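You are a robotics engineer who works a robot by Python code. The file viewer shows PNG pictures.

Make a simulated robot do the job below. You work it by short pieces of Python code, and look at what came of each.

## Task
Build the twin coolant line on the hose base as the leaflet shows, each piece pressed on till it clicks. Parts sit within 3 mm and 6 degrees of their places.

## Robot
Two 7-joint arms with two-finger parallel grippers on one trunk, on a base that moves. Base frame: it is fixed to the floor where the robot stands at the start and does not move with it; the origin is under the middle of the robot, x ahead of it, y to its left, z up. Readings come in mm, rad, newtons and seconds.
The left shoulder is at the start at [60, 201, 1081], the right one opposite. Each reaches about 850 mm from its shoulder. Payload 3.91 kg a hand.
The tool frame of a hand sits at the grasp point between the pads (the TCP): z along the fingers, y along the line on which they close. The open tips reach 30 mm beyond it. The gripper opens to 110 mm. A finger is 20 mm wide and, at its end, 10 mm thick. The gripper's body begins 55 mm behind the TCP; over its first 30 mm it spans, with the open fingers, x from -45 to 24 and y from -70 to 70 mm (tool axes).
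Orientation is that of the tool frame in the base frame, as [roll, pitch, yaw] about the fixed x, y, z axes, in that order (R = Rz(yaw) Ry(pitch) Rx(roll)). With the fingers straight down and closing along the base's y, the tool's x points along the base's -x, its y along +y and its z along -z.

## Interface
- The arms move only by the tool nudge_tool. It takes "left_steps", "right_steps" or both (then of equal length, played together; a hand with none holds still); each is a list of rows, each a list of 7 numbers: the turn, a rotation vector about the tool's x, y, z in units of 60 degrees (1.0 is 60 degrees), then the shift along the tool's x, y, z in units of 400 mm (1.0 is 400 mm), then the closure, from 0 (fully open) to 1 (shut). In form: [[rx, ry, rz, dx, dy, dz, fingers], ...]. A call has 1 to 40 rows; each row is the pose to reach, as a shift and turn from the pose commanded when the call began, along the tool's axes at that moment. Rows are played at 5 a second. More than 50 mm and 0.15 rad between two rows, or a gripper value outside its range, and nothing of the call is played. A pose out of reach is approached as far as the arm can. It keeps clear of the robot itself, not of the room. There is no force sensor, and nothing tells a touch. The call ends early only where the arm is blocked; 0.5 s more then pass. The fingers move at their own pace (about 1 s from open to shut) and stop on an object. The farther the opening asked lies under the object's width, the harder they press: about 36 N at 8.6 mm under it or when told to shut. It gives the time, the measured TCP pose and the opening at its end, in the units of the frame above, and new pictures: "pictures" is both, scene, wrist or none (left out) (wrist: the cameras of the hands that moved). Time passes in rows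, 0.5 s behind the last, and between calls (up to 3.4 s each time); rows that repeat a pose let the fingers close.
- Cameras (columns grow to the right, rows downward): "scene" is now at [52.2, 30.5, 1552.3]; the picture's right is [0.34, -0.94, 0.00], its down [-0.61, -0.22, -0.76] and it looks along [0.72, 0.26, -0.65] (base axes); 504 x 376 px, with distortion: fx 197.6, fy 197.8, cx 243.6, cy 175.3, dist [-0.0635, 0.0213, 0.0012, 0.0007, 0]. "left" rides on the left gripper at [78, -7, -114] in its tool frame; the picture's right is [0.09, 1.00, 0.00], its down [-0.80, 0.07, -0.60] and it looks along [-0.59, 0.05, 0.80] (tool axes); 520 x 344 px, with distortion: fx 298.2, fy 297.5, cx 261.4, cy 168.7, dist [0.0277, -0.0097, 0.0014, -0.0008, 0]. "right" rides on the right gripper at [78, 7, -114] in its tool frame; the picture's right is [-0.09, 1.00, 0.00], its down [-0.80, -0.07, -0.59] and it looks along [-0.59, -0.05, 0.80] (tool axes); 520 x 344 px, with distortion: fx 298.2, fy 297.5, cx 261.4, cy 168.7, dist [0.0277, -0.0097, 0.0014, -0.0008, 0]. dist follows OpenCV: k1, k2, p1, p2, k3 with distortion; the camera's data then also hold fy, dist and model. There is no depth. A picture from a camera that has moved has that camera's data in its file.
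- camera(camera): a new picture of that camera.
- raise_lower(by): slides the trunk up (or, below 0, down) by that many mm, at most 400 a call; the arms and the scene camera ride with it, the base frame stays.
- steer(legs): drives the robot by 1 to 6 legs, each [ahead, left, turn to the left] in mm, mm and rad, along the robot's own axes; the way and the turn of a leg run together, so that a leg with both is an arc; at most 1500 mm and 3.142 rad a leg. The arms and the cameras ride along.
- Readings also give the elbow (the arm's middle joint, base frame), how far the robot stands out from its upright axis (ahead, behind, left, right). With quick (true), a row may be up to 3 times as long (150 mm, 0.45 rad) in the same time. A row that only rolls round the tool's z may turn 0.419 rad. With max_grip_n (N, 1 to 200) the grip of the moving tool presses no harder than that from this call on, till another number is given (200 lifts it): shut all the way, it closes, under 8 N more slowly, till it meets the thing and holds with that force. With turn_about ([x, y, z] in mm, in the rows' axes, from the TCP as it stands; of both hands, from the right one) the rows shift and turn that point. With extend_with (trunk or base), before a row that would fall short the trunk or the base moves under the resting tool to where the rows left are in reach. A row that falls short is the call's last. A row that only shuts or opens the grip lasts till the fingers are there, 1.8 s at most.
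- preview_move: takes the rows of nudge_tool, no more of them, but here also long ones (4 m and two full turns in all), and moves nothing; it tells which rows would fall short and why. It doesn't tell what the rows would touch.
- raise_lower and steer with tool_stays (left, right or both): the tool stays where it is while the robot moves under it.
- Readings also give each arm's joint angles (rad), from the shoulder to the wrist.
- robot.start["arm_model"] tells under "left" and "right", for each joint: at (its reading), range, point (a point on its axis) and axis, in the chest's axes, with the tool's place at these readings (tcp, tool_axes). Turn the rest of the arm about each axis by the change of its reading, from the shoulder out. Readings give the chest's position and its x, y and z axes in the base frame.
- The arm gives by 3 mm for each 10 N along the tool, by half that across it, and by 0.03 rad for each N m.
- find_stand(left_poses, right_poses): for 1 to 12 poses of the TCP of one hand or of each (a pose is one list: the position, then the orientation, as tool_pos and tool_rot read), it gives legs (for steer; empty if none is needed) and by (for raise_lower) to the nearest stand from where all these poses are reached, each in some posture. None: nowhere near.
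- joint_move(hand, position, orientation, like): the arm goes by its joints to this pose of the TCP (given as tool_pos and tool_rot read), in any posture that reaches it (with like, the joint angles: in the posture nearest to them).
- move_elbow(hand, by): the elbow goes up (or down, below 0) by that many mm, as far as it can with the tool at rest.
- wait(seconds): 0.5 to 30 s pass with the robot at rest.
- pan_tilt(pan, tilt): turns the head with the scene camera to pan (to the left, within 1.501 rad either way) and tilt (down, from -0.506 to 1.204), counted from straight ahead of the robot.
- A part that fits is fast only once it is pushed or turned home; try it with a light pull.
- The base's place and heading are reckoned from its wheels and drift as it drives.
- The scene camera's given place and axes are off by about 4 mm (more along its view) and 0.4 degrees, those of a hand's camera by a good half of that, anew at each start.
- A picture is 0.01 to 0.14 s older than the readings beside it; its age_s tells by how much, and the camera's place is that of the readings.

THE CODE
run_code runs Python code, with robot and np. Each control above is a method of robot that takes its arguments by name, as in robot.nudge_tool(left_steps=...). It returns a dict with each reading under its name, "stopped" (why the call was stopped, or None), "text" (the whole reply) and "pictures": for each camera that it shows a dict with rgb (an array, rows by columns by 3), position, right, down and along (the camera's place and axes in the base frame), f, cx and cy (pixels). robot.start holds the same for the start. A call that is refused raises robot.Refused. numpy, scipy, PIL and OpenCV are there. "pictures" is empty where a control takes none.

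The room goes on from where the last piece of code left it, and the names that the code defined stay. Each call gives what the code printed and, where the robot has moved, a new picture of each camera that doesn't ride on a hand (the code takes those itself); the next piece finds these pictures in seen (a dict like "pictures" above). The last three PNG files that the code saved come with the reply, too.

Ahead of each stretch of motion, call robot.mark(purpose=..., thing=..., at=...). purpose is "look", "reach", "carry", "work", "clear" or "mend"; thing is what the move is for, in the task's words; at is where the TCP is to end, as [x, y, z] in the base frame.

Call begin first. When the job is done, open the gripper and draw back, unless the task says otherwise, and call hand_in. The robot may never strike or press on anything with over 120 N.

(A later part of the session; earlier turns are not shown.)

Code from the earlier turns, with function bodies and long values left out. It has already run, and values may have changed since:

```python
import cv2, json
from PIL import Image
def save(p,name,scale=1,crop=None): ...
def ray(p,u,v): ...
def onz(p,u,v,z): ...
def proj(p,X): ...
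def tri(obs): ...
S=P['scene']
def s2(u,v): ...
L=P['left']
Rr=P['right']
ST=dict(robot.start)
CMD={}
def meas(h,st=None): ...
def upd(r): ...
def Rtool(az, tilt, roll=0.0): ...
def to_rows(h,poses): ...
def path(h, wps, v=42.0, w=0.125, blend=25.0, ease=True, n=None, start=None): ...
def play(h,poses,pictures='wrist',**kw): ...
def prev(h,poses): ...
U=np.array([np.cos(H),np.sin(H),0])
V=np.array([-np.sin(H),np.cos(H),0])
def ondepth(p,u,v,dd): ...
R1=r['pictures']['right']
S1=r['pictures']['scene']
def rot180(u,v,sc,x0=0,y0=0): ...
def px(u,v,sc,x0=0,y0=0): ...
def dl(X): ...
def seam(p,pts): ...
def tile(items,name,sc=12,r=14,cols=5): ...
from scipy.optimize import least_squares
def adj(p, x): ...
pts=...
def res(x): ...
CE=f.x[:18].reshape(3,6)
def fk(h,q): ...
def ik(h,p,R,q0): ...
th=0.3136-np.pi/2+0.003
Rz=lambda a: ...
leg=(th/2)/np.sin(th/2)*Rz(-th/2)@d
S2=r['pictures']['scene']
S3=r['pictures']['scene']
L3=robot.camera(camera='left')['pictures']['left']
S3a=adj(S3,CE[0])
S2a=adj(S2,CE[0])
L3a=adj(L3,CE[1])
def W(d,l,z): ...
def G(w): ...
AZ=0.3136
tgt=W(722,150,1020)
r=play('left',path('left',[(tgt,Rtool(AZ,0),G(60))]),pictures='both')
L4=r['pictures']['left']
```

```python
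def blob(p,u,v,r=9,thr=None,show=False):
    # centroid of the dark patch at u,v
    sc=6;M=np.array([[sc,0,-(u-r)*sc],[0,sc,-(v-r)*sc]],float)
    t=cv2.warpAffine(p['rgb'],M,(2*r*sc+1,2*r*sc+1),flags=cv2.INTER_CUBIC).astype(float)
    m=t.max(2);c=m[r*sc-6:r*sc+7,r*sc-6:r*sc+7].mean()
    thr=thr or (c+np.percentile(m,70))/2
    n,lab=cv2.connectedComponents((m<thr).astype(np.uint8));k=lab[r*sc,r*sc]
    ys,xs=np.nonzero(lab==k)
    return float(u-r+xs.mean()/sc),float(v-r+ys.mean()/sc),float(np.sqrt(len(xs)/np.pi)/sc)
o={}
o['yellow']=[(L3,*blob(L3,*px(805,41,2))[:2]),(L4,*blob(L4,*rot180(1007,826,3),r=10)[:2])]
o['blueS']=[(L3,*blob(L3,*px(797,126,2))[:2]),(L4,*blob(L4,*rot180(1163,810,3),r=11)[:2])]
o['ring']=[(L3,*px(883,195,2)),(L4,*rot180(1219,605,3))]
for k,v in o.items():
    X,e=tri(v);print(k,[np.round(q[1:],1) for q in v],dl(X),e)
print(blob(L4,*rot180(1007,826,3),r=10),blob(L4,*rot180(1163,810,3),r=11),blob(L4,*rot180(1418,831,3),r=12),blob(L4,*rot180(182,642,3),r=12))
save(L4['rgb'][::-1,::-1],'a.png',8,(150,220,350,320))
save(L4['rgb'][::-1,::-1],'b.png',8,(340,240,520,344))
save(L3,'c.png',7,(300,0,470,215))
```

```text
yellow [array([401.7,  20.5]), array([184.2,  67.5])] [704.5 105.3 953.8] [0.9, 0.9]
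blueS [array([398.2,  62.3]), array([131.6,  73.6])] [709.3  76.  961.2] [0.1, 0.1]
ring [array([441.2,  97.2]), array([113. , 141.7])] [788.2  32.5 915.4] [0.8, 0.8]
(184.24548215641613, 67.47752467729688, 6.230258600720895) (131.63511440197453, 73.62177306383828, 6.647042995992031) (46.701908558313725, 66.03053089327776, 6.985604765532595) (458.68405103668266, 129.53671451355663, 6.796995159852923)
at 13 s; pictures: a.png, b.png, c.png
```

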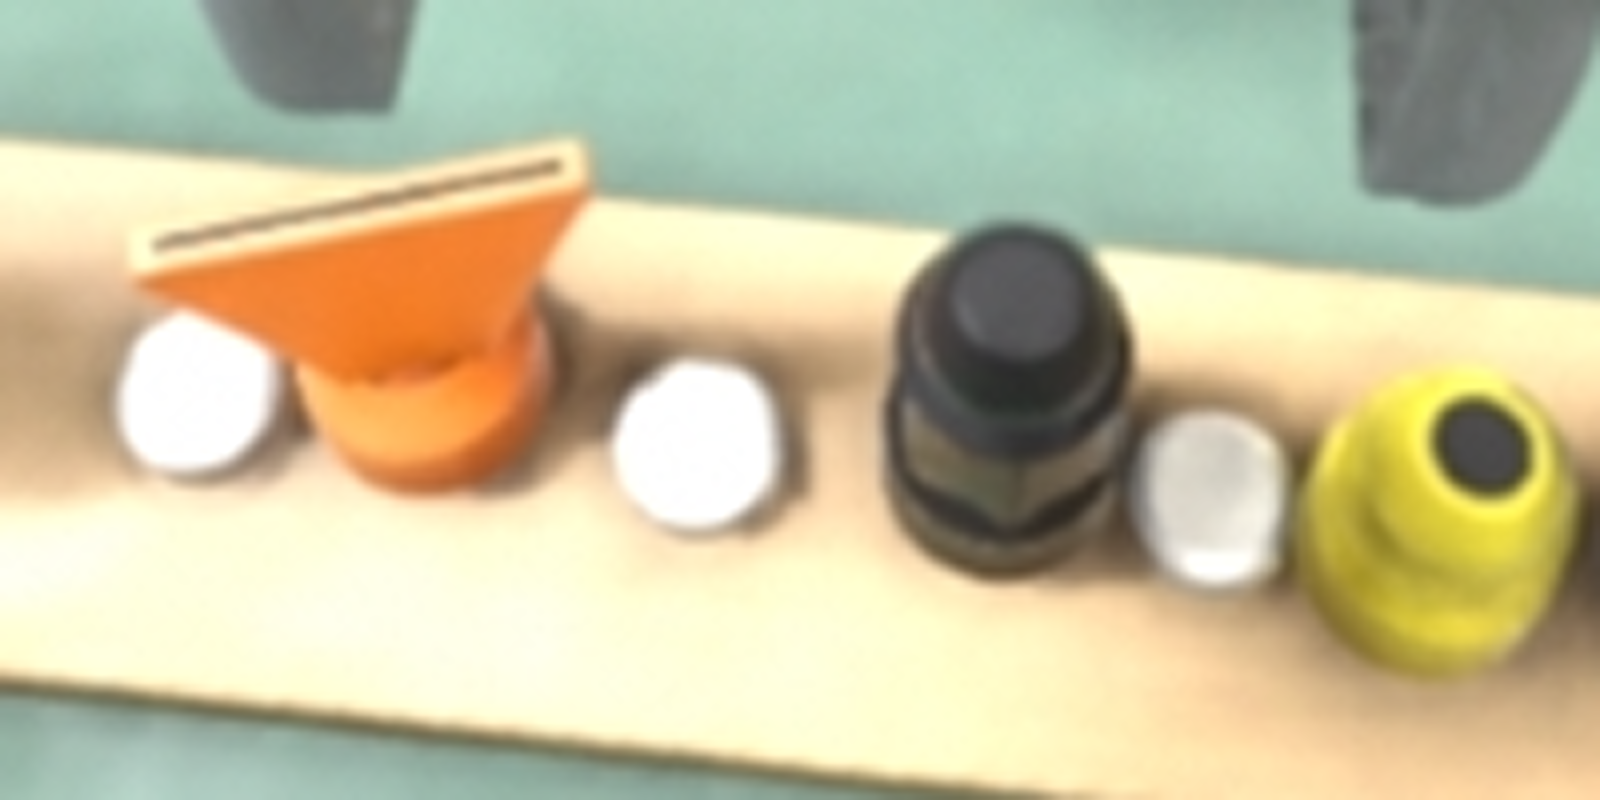

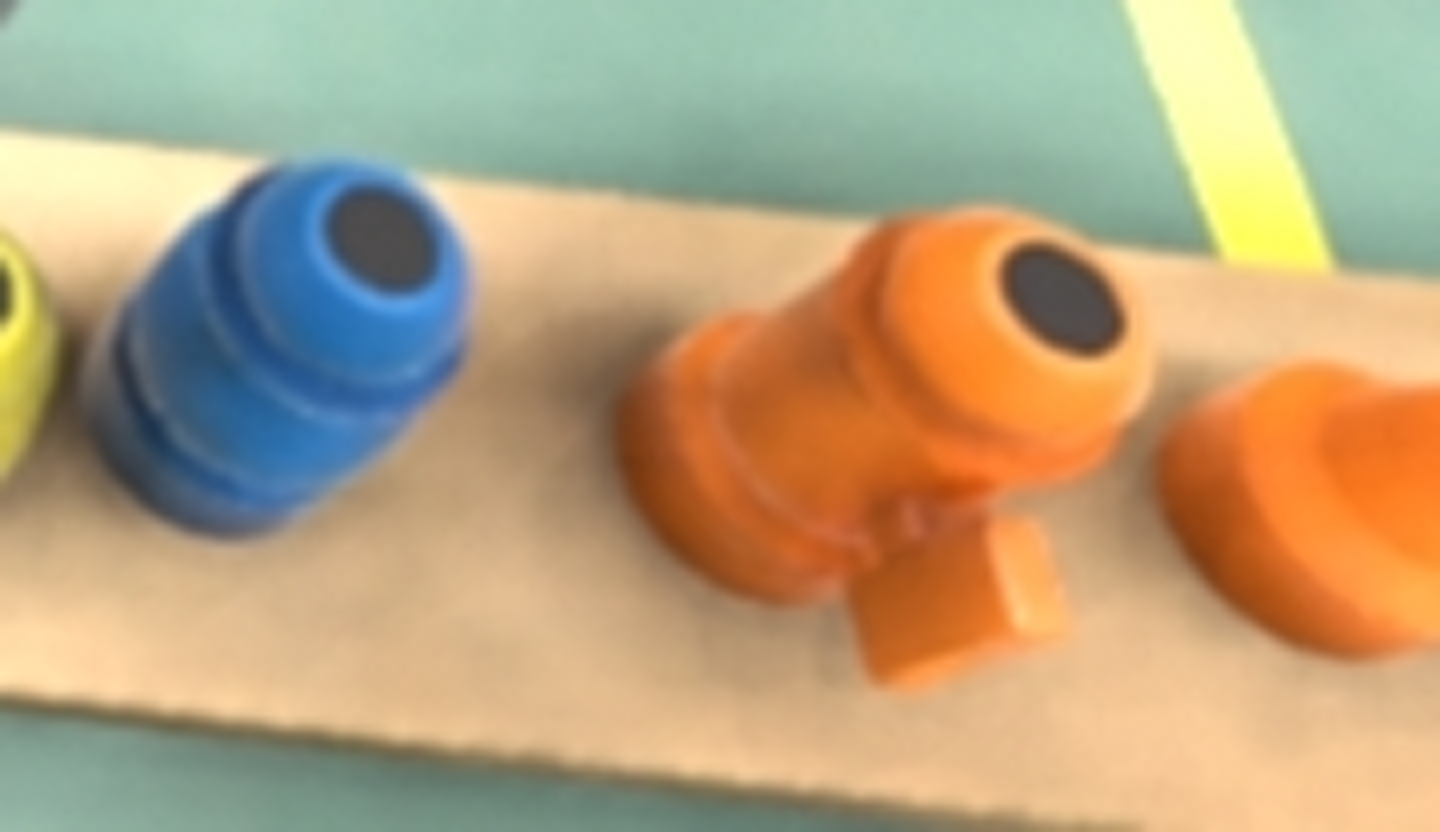

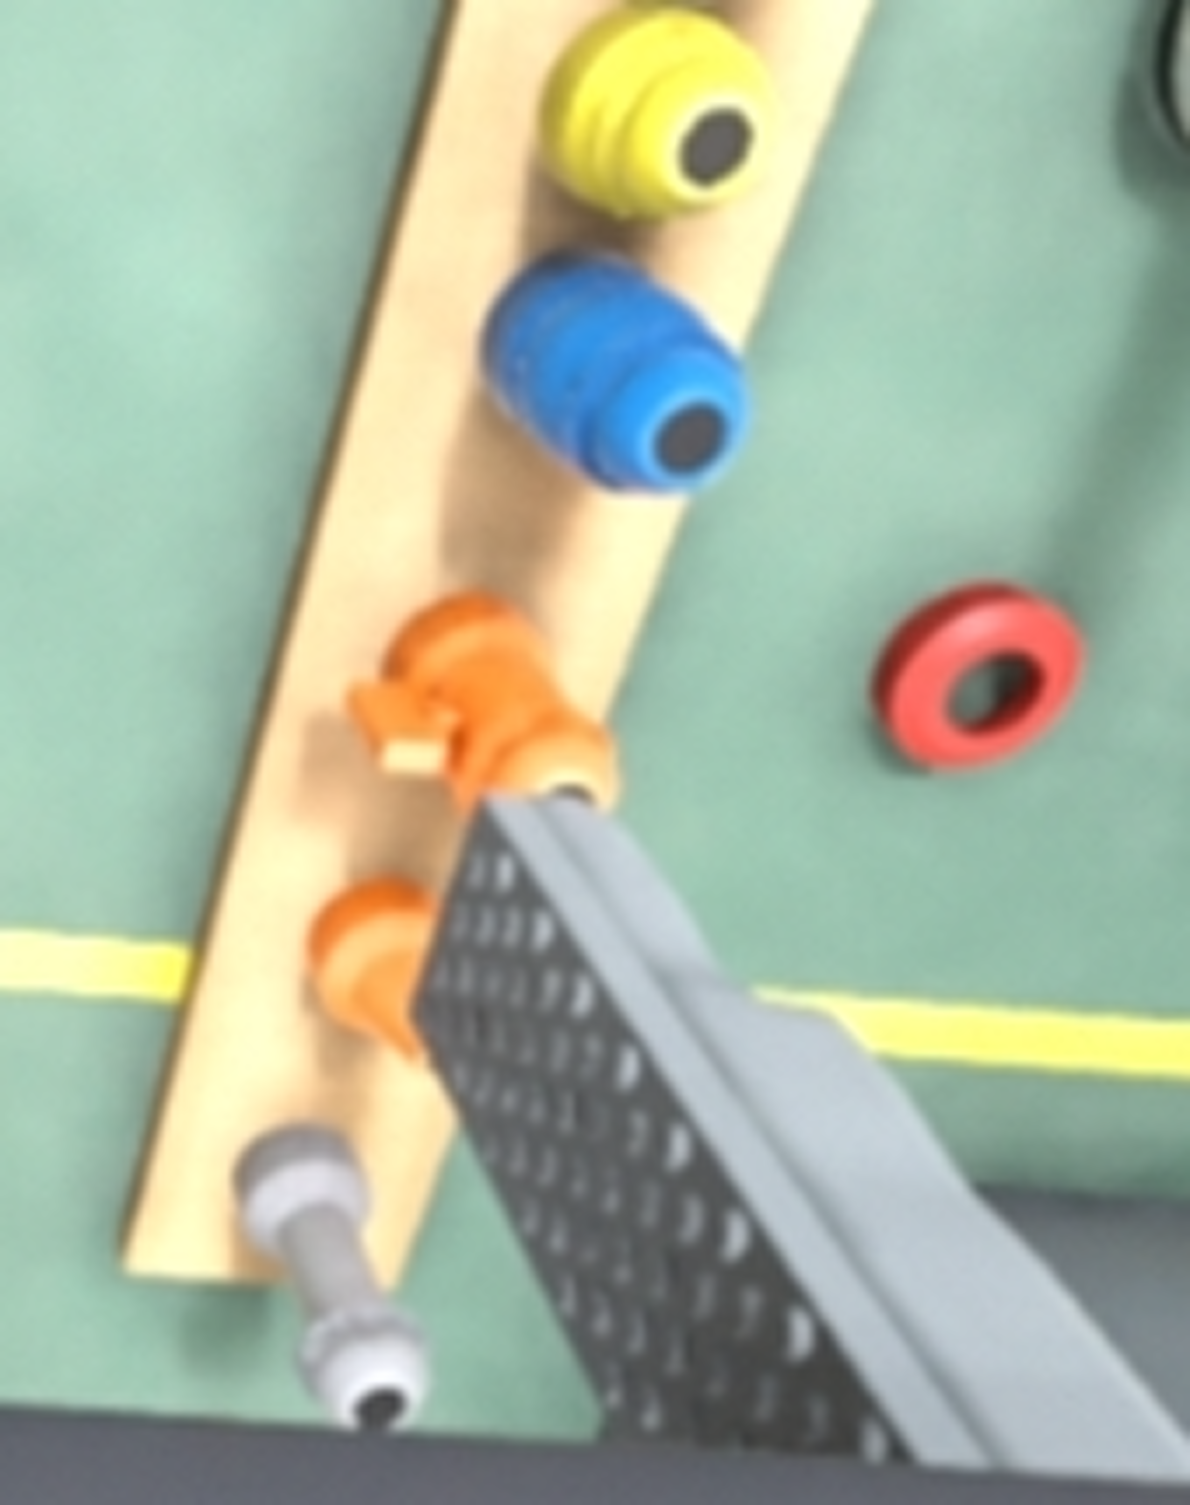

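```python
save(S2,'a.png',10,(45,215,195,320))
save(S3,'b.png',12,(200,140,320,250))
save(L4['rgb'][::-1,::-1],'c.png',8,(150,130,400,260))
```

```text
at 13 s; pictures: a.png, b.png, c.png
```

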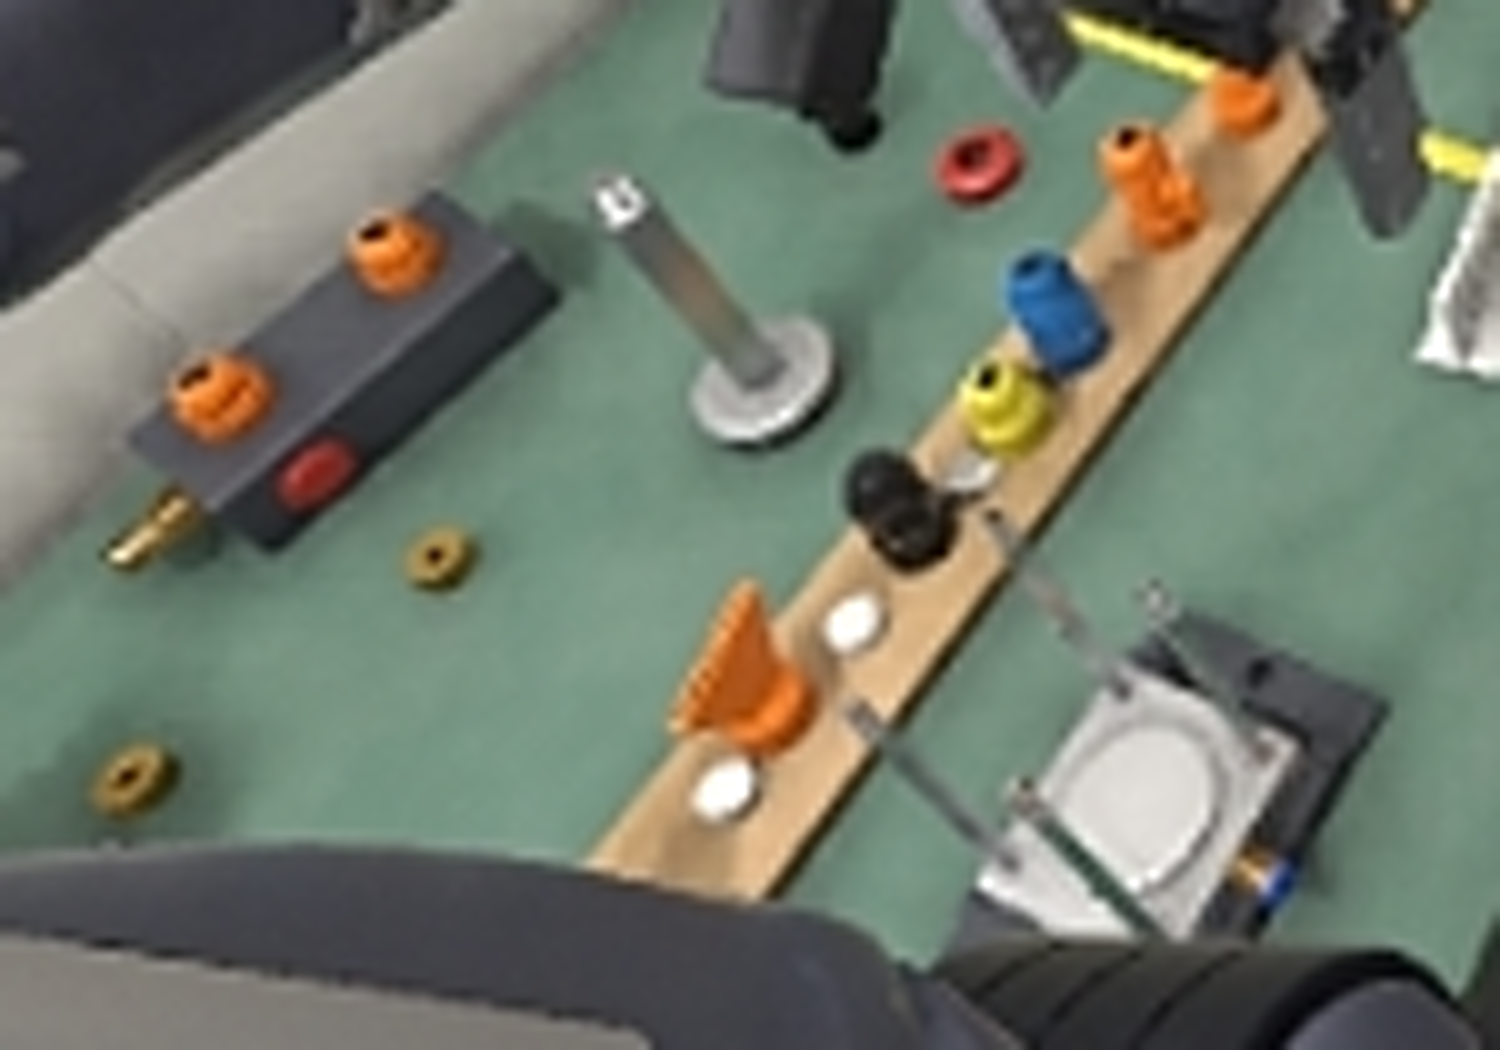

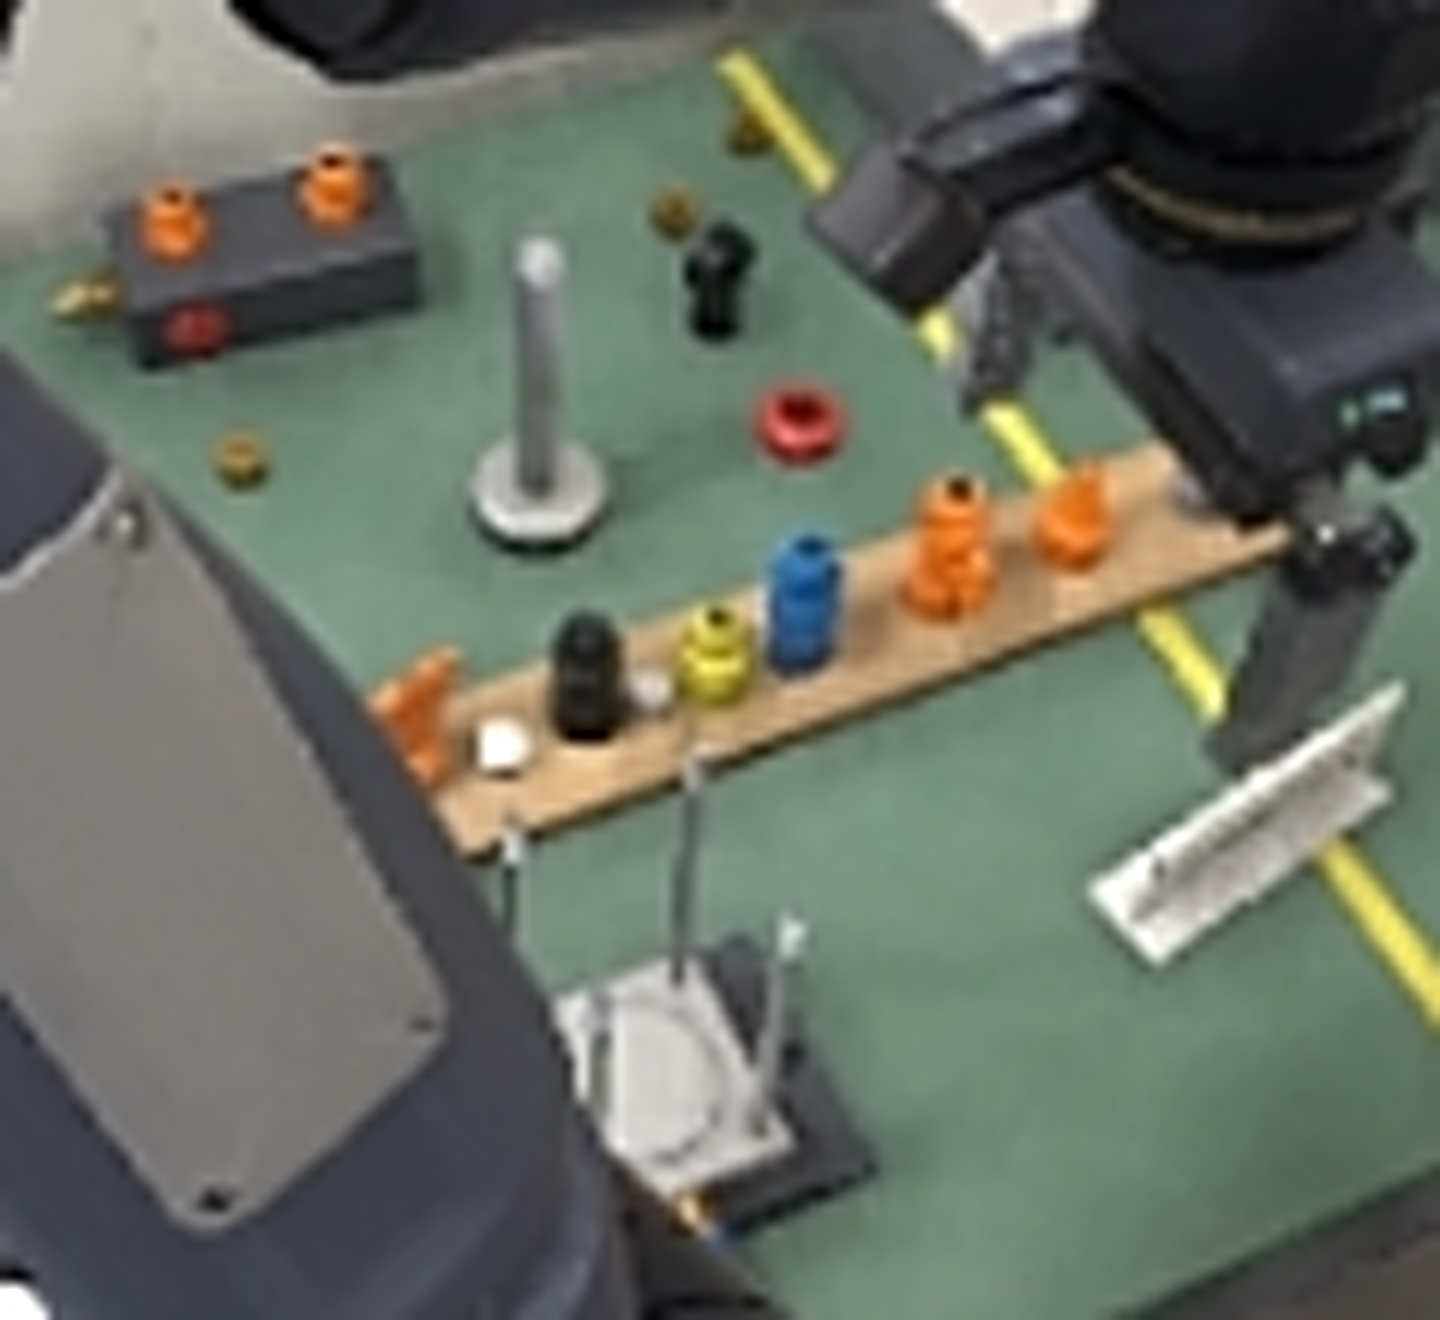

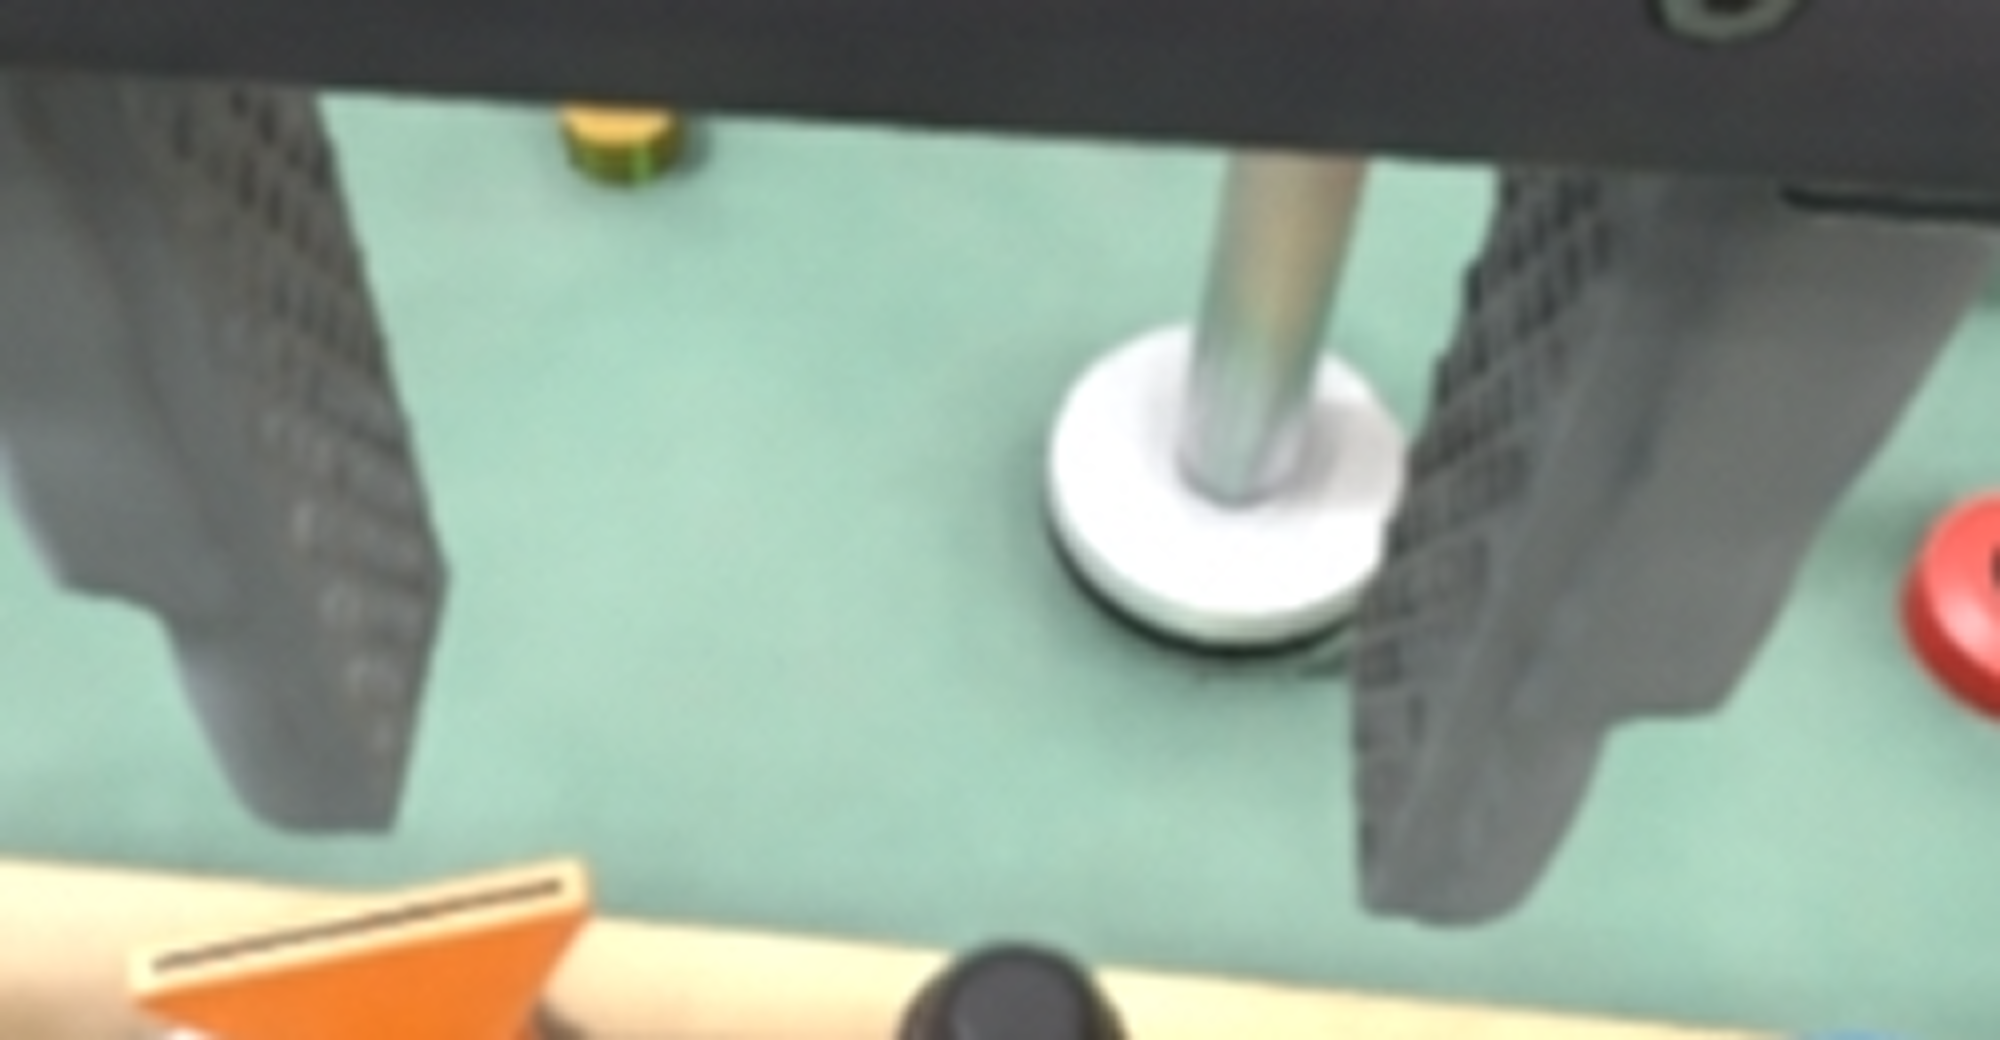

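```python
VIEWS={} # name: (pic, cam index, old frame?)
for n,p,c,old in [('S',S,0,1),('S1',S1,0,1),('L',L,1,1),('R',Rr,2,1),('R1',R1,2,1),('S2',S2,0,0),('S3',S3,0,0),('L3',L3,1,0),('L4',L4,1,0)]: VIEWS[n]=(p,c,old)
OBS={}
def ob(n,view,uv,s=0.5): OBS.setdefault(n,[]).append((view,float(uv[0]),float(uv[1]),s))
for n,(zc,l) in pts.items():
    for c,u,v in l: ob('ballR' if n=='ball' else n,c,(u,v),0.6)
a=lambda u,v:px(u,v,10,45,215); b=lambda u,v:px(u,v,12,200,140)
for n,ua,ub in [('ballR',(373,233),(334,161)),('ballL',(192,379),(174,197)),('yellow',(989,378),(717,617)),('blueS',(1031,271),(813,546)),('valve',(1127,138),(960,489)),('ring',(973,157),(800,408)),('peg2',(850,623),(500,745)),('rodtop',(618,200),(540,257)),('nut1',(436,556),(243,460)),('tie1',(994,517),(697,757)),('tie2',(1155,595),(791,930)),('tie3',(858,712),(513,838))]:
    ob(n,'S2',a(*ua),0.4);ob(n,'S3',b(*ub),0.4)
ob('peg1','S2',a(722,790),0.4)
c8=lambda u,v:px(u,v,8,150,110)
for n,uv in dict(ballL=(538,352),yellow=(661,622),ring=(806,562),peg1=(438,652),peg2=(529,654),rodtop=(634,400),nut1=(516,492),tie1=(508,622),tie2=(490,704),tie3=(395,620)).items(): ob(n,'S1',c8(*uv),0.7)
for n in ('yellow','blueS'):
    ob(n,'L3',o[n][0][1:],0.3);ob(n,'L4',o[n][1][1:],0.3)
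ob('ring','L3',px(995,690,7,300,0),0.7);ob('ring','L4',rot180(1219,605,3),0.7)
ob('valve','L4',(46.7,66.03),0.3);ob('peg1','L4',rot180(197,392,8,150,220),.7);ob('peg2','L4',rot180(696,443,8,150,220),.7)
ob('yR','S2',px(675,727,3),.6);ob('yR','S3',px(982,695,3),.6);ob('yR','L3',px(353,254,2),.6)
ob('bFR','S2',px(787,499,3),.6);ob('bFR','S3',px(1249,568,3),.6)
ob('leafTR','S2',px(506,292,3),.6);ob('leafTR','S3',px(1074,194,3),.6)
# left camera in the tool frame (from the start pose)
p0,R0=meas('left',robot.start)
LT=dict(L);LT.update(position=np.array([78.,-7,-114]),right=R0.T@L['right'],down=R0.T@L['down'],along=R0.T@L['along'])
print(R0.T@(L['position']-p0),LT['right'],LT['along'])
c4=lambda u,v:rot180(u,v,8,150,130)
TIPS=[((10,30,30),c4(393,830)),((-10,30,30),c4(447,572)),((10,-30,30),c4(1362,908)),((10,55,30),px(487,797,7,300,0)),((-10,55,30),px(413,1010,7,300,0)),((10,-55,30),px(299,191,2)),((-10,-55,30),px(308,262,2))]
for X,uv in TIPS: print(X,np.round(uv,1),proj(LT,X)[0].round(1))
def toold(X,o3): return np.r_[Rz(o3[2])@(X[:2]-[135,407])+[135,407]+o3[:2],X[2]]
def BA(extra=None,verbose=True):
    global CE,PT,OLD,SD
    names=[n for n in OBS if len(OBS[n])>1]; vn=list(VIEWS)
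    X0=np.array([PT[n] if n in PT else tri([(VIEWS[c][0],u,v) for c,u,v,s in OBS[n]])[0] for n in names])
    byv={v:[(i,u,w,s) for i,n in enumerate(names) for c,u,w,s in OBS[n] if c==v] for v in vn}
    nv=len(vn);k=21+6*nv
    def res(x,rep=False):
        ce=x[:18].reshape(3,6);o3=x[18:21];ve=x[21:k].reshape(-1,6);X=x[k:].reshape(-1,3);out=[]
        for j,v in enumerate(vn):
            if not byv[v]: continue
            p,c,old=VIEWS[v];A=np.array(byv[v]);Xi=X[A[:,0].astype(int)]
            if old: Xi=np.array([toold(q,o3) for q in Xi])
            e=(proj(adj(p,ce[c]+ve[j]),Xi)-A[:,1:3])/A[:,3:4];out.append(e.ravel())
            if rep:
                for i,ee in zip(A[:,0].astype(int),e):
                    if abs(ee).max()>2: print('  big',v,names[i],ee.round(1))
        out.append((ve/[.0015,.0015,.0015,.5,.5,.5]).ravel())
        for i,s in enumerate([1,.55,.55]): out.append(np.r_[ce[i,:3]/(0.005*s),ce[i,3:]/(3*s)])
        out.append(o3/[20,20,.03])
        ix={n:X[i] for i,n in enumerate(names)}
        out.append([ix['foot'][2]/3,(ix['yR'][2]-ix['bFR'][2])/1,(ix['ballR'][2]-ix['ballL'][2])/.2])
        if TIPS: out.append(((proj(adj(LT,ce[1]),[t[0] for t in TIPS])-np.array([t[1] for t in TIPS]))/2.5).ravel())
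        if extra: out.append(extra(ix,ce))
        return np.concatenate(out)
    f=least_squares(res,np.r_[CE.ravel(),OLD,np.zeros(6*nv),X0.ravel()],x_scale='jac')
    res(f.x,True);sd=np.sqrt(np.diag(np.linalg.inv(f.jac.T@f.jac)))
    CE=f.x[:18].reshape(3,6);OLD=f.x[18:21];PT.update(zip(names,f.x[k:].reshape(-1,3)));SD=dict(zip(names,sd[k:].reshape(-1,3)))
    print('cost',round(f.cost,1),'left mount',CE[1].round(4),'sd',sd[6:12].round(4),'old',OLD.round(3))
    if verbose:
        for n in (names if verbose is True else verbose):print(n,dl(PT[n]),SD[n].round(1))
PT={};OLD=np.zeros(3)
PT['yellow']=W(730,100,890);PT['blueS']=W(730,66,905)
BA()
```

```text
[  76.73689004   -6.61252502 -113.46640128] [ 0.08879263  0.996047   -0.00122394] [-0.5949768   0.05402645  0.8018868 ]
(10, 30, 30) [320.3 109.7] [319.3 113.8]
(-10, 30, 30) [313.6 141.9] [312.1 145.7]
(10, -30, 30) [199.2  99.9] [205.1 104.5]
(10, 55, 30) [369.1 113.4] [365.7 117.5]
(-10, 55, 30) [358.6 143.9] [355.2 148.9]
(10, -55, 30) [149.2  95.2] [155.8 100.4]
(-10, -55, 30) [153.8 130.8] [160.3 134.2]
cost 26.7 left mount [-1.3000e-03 -0.0000e+00  9.0000e-04  6.5510e-01  1.5613e+00  4.4562e+00] sd [0.002  0.002  0.0019 0.5464 0.5787 0.9526] old [-6.162 -4.628  0.013]
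shFR [ 601.9 -558.8  220.6] [ 6.1  6.1 11.1]
shFL [624.7 952.2 189.6] [ 8.  40.7 54.4]
foot [ 505.8 -526.2   -0. ] [3.5 3.2 3. ]
bFR [ 483.  -581.9  848.7] [2.9 4.2 2.7]
yR [489.6 -68.5 848.7] [1.1 1.7 2.6]
pR [709.6 -14.9 232.3] [ 5.5  2.4 11.7]
pL [714.7 384.7 229.9] [ 4.7  5.2 12. ]
blue [547.1 186.5 872.8] [2.2 2.2 2.5]
ballR [977.1 135.9 909.7] [3.1 1.5 2.7]
leafBR [ 838.3 -530.4  944.3] [15.4  3.3  8.3]
leafTR [ 992.7 -532.8 1203.8] [5.3 2.9 1.9]
ballL [984.8 200.2 909.7] [3.4 1.5 2.7]
yellow [728.5  93.7 896.5] [1.7 0.7 3.6]
blueS [730.2  60.2 915.6] [1.8 0.9 3.4]
valve [729.4   4.  918.7] [2.3 1.9 3.8]
ring [826.2   7.1 860.5] [4.4 1.5 5.6]
peg2 [730.9 172.9 867. ] [1.4 0.9 3.4]
rodtop [829.3 114.7 983.2] [6.6 1.2 6.5]
nut1 [893.2 207.6 857.6] [8.1 1.9 9.2]
tie1 [628.6 157.9 994.3] [3.7 1.1 5.5]
tie2 [572.5 158.9 993. ] [3.1 1.1 5.3]
tie3 [624.3 214.1 997.9] [3.6 1.  5.6]
peg1 [731.4 228.9 866.7] [1.2 1.3 3.2]
at 13 s; pictures: none, as the robot has not moved
```

```python
def LC(p): return adj(p,CE[1])
q=onz(LC(L4),*rot180(1005,578,8,150,220),861);print('near rim',dl(q))
for z in (905,910,915,920):print(dl(onz(LC(L4),*rot180(1020,292,8,150,220),z)))
Pb=q+13*U;print(dl(Pb))
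tgt=np.r_[Pb[:2],962]
r=play('left',path('left',[(tgt,Rtool(AZ+0.7,0),G(42))]))
L5=r['pictures']['left'];print(r['left_joint angles'])
save(L5['rgb'][::-1,::-1],'l.png',3)
```

```text
near rim [720.8 137.6 861. ]
[735.8 139.1 905. ]
[733.8 139.3 910. ]
[731.9 139.4 915. ]
[729.9 139.6 920. ]
[733.8 137.6 861. ]
left t 15.7 stopped None pos [657.3 352.9 962.4] err [-1.3  1.3  0.4] rot err [ 0.002  -0.0006 -0.    ] w 42.0
[0.707, 0.026, -0.307, 2.082, -0.26, 0.749, 1.436]
at 16 s; pictures: scene, l.png
```

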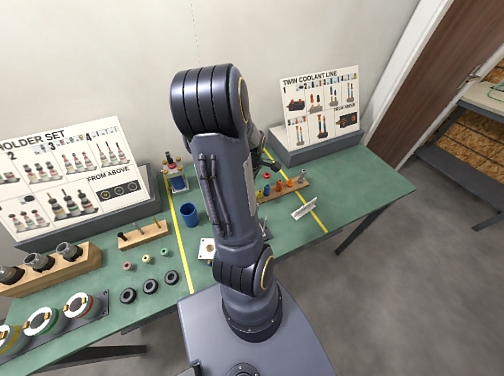

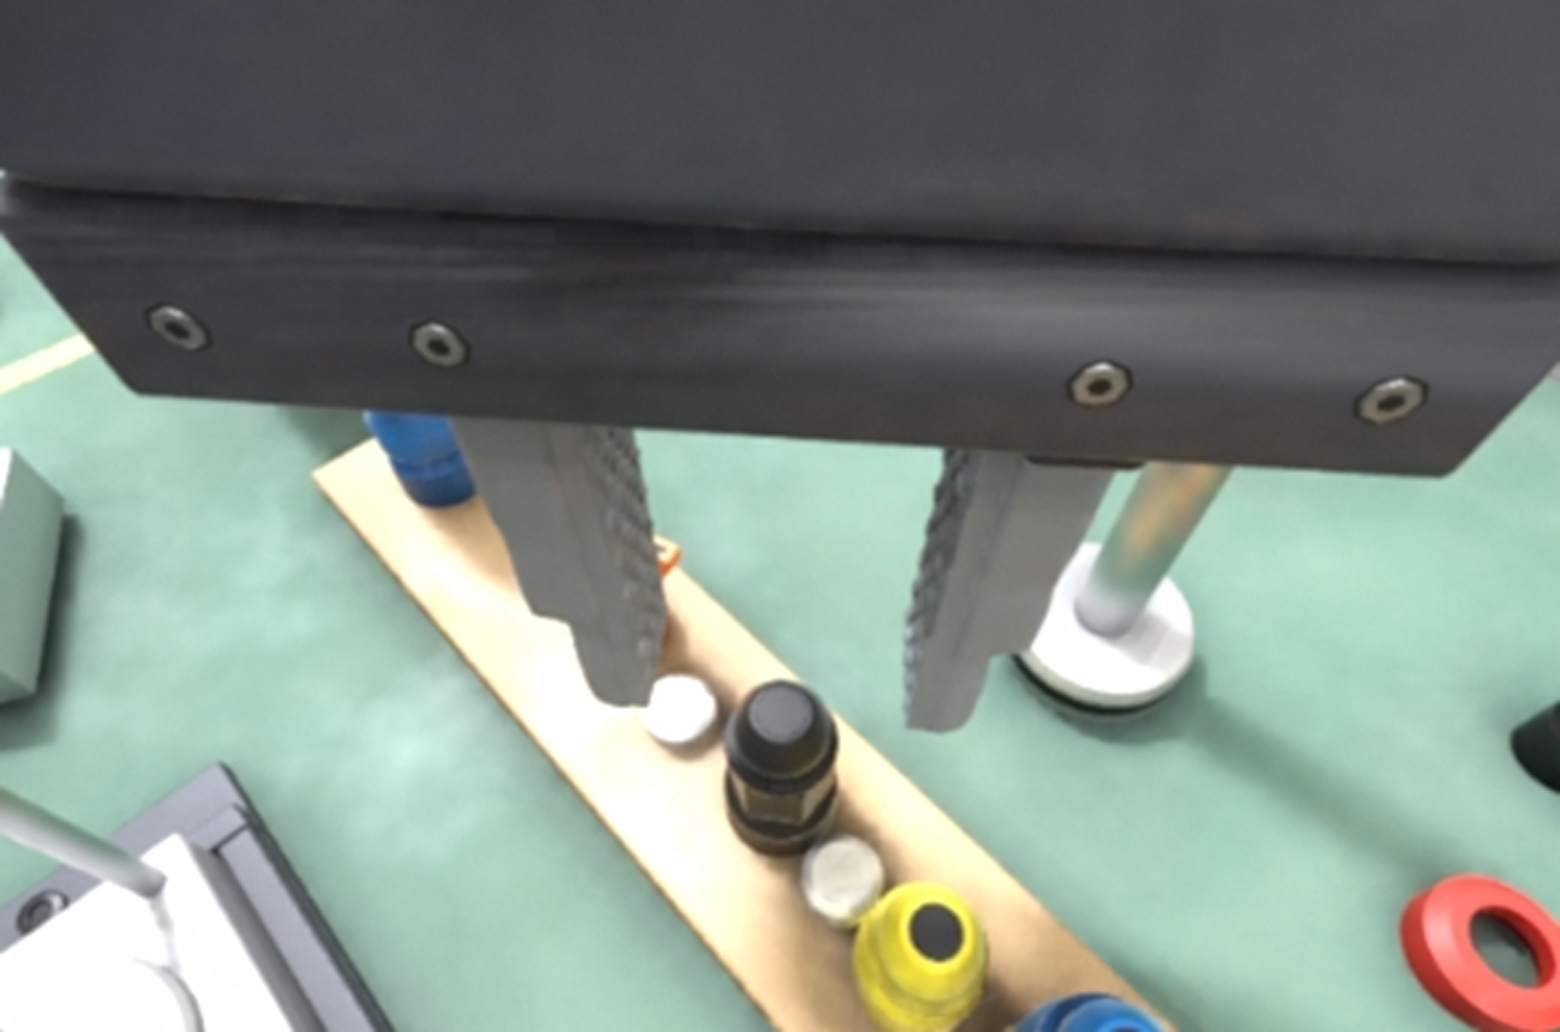

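```python
VIEWS['L5']=(L5,1,0)
ob('yellow','L5',blob(L5,*rot180(937,932,3),r=13)[:2],.3)
ob('peg2','L5',rot180(681,707,3),.7)
ob('peg3','L5',rot180(844,877,3),.7);ob('peg3','L4',rot180(1212,487,8,150,220),.7)
ob('black','L5',rot180(781,714,3),.5);ob('black','L4',rot180(1020,292,8,150,220),.5)
ob('rackFL','L5',rot180(312,476,3),.7);ob('rackFL','L4',rot180(214,884,3),.7)
ob('ring','L5',rot180(1508,947,3),1.0)
BA(verbose=['black','yellow','blueS','valve','peg2','peg3','rackFL','ballR','ballL','yR','tie1','rodtop'])
save(L5['rgb'][::-1,::-1],'a.png',10,(200,200,345,344))
im=L5['rgb'][::-1,::-1];save(np.clip((im/255.)**0.55*255,0,255).astype(np.uint8),'b.png',14,(230,220,300,295))
```

```text
cost 28.5 left mount [-1.3000e-03 -3.0000e-04  7.0000e-04  7.4830e-01  1.5805e+00  4.5349e+00] sd [0.002  0.0019 0.0019 0.5266 0.5708 0.8758] old [-5.978 -4.428  0.013]
black [734.2 139.6 910.4] [0.8 0.7 2.1]
yellow [729.   93.5 895.3] [0.8 0.5 2.1]
blueS [730.5  59.9 915. ] [1.4 0.7 2.8]
valve [729.6   3.8 918.3] [2.2 1.9 3.7]
peg2 [731.7 173.  865.5] [0.8 0.8 2.2]
peg3 [731.3 116.2 866.2] [1.1 0.7 3.6]
rackFL [702.7 311.7 862.1] [0.8 2.4 3.1]
ballR [977.2 135.9 909.5] [3.1 1.4 2.7]
ballL [984.8 200.2 909.5] [3.4 1.5 2.7]
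yR [489.5 -68.7 848.4] [1.  1.6 2.5]
tie1 [628.8 157.8 993.8] [3.7 1.  5.4]
rodtop [829.6 114.7 982.7] [6.6 1.2 6.5]
at 16 s; pictures: a.png, b.png
```

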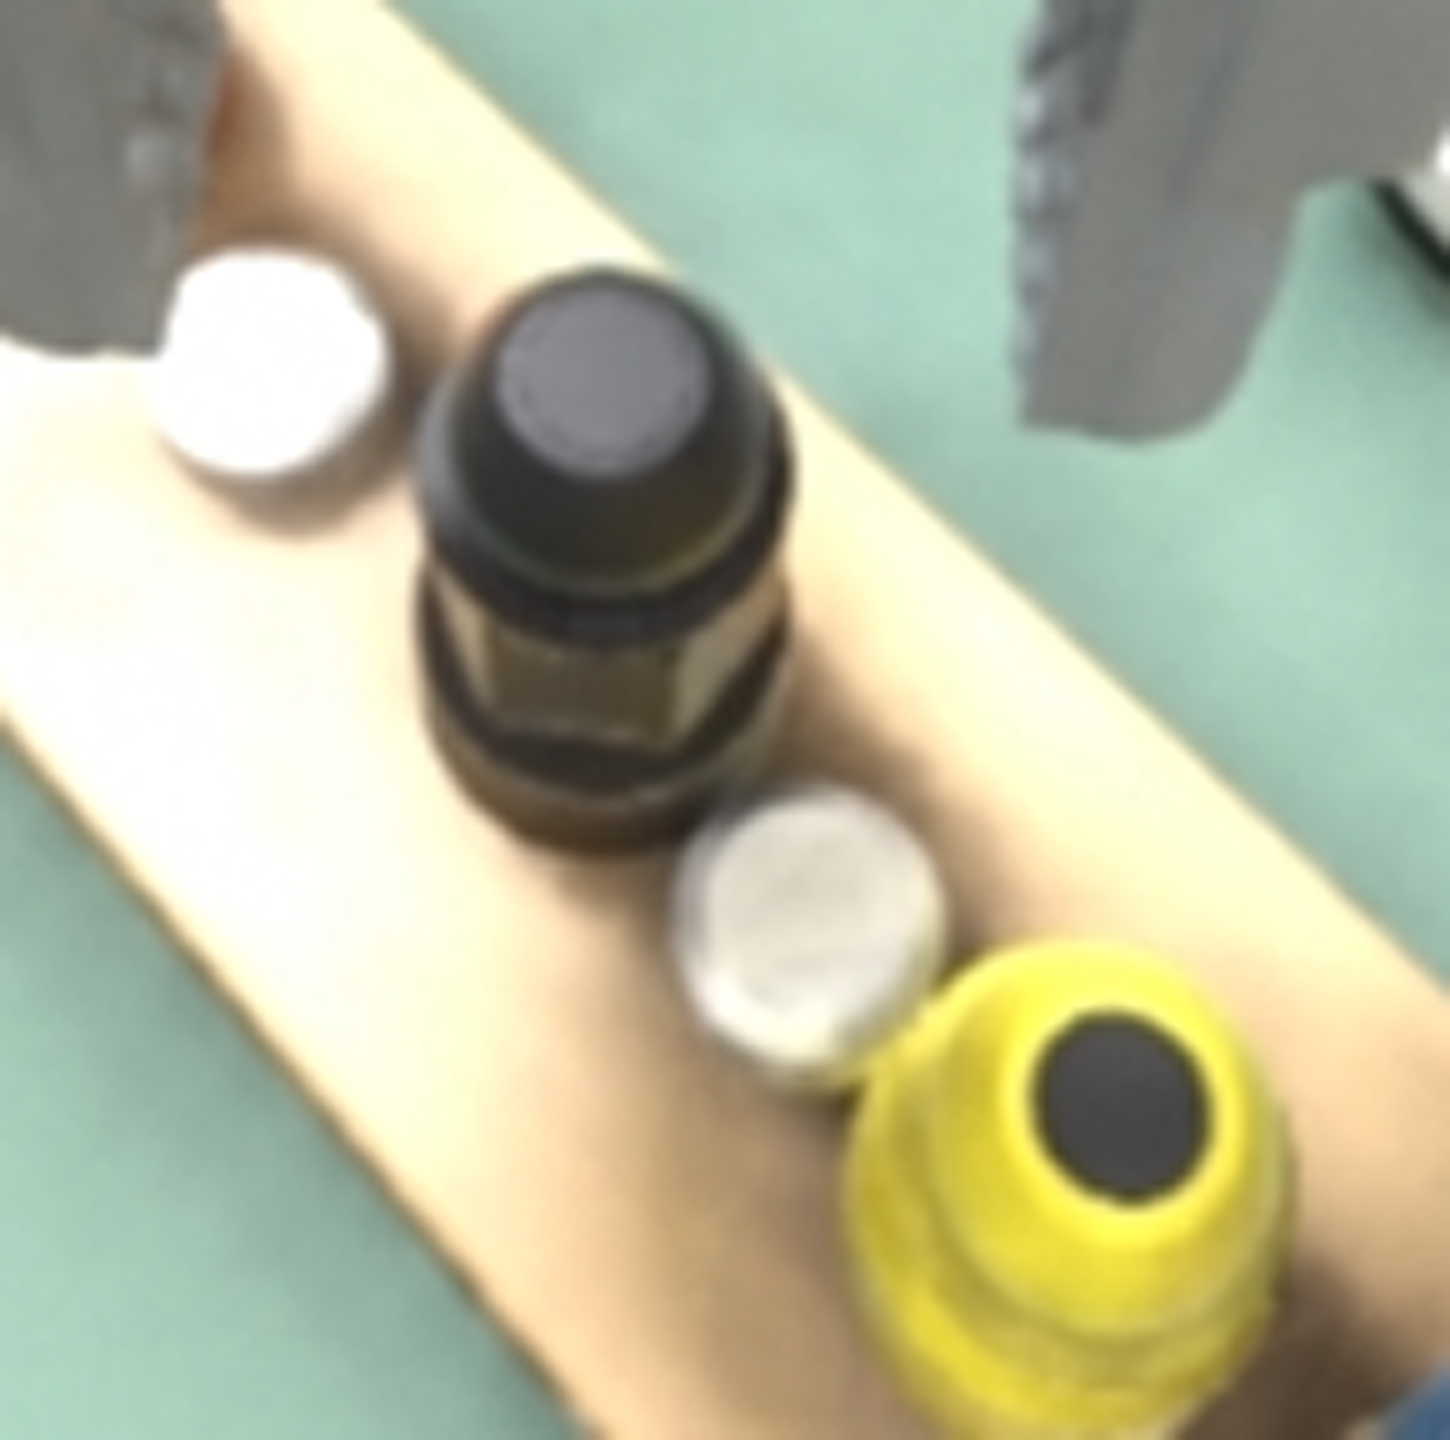

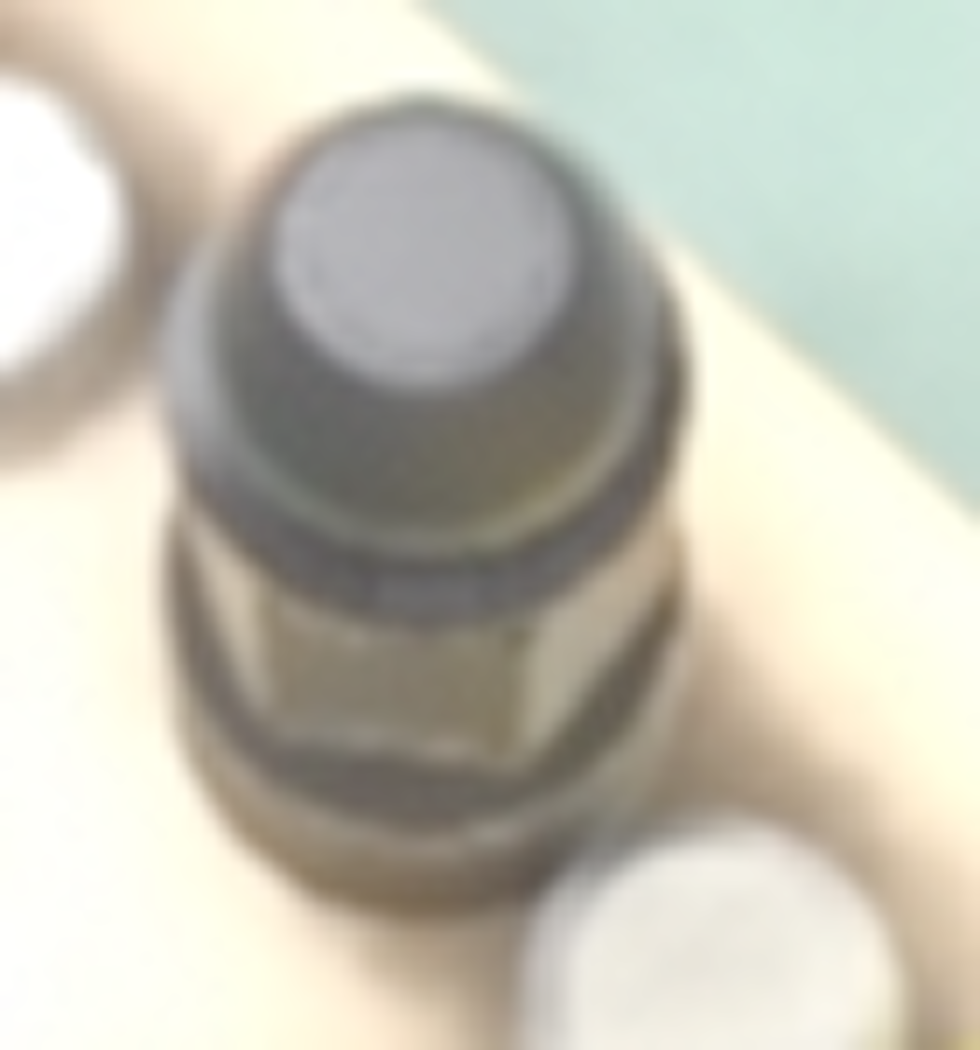

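```python
def ring(c,r,n=48,R=None):
    t=np.linspace(0,2*np.pi,n);q=np.stack([r*np.cos(t),r*np.sin(t),0*t],1)
    return np.array(c,float)+(q if R is None else q@R.T)
def overlay(p,curves,name=None,c=None,r=45,sc=10,gam=0.65,ry=None,cal=True):
    pc=LC(p) if cal else p
    ry=ry or r
    uvs=[proj(pc,q) for q in curves]
    if c is None: al=np.vstack(uvs);c=(al.min(0)+al.max(0))/2
    M=np.array([[-sc,0,(c[0]+r)*sc],[0,-sc,(c[1]+ry)*sc]],float)
    t=cv2.warpAffine(p['rgb'],M,(2*r*sc,2*ry*sc),flags=cv2.INTER_CUBIC)
    t=np.clip((t/255.)**gam*255,0,255).astype(np.uint8)
    cols=[(255,0,0),(0,255,0),(0,255,255),(255,0,255),(255,255,0),(0,0,255),(255,255,255)]
    for i,uv in enumerate(uvs):
        q=(uv@M[:,:2].T+M[:,2])
        if len(q)==1: cv2.drawMarker(t,tuple(q[0].round().astype(int).tolist()),cols[i%7],cv2.MARKER_CROSS,15,1)
        else: cv2.polylines(t,[q.round().astype(np.int32)],False,cols[i%7],1,cv2.LINE_AA)
    if name: Image.fromarray(t).save(name)
    return t
def prof(xy,l): return [ring([xy[0],xy[1],z],r) for z,r in l]
pb=PT['black']
l=[(910.4,6.2),(901,10),(896,11.7),(861,12.5),(872,13)]
Image.fromarray(np.hstack([overlay(p,prof(pb,l),r=28,ry=36,sc=13) for p in (L4,L5)])).save('a.png')
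l=[(895.3,5),(886,10),(881,11.7),(861,12.5),(872,13)]
Image.fromarray(np.hstack([overlay(p,prof(PT['yellow'],l),r=28,ry=30,sc=10) for p in (L3,L4,L5)])).save('b.png')
```

```text
at 16 s; pictures: a.png, b.png
```

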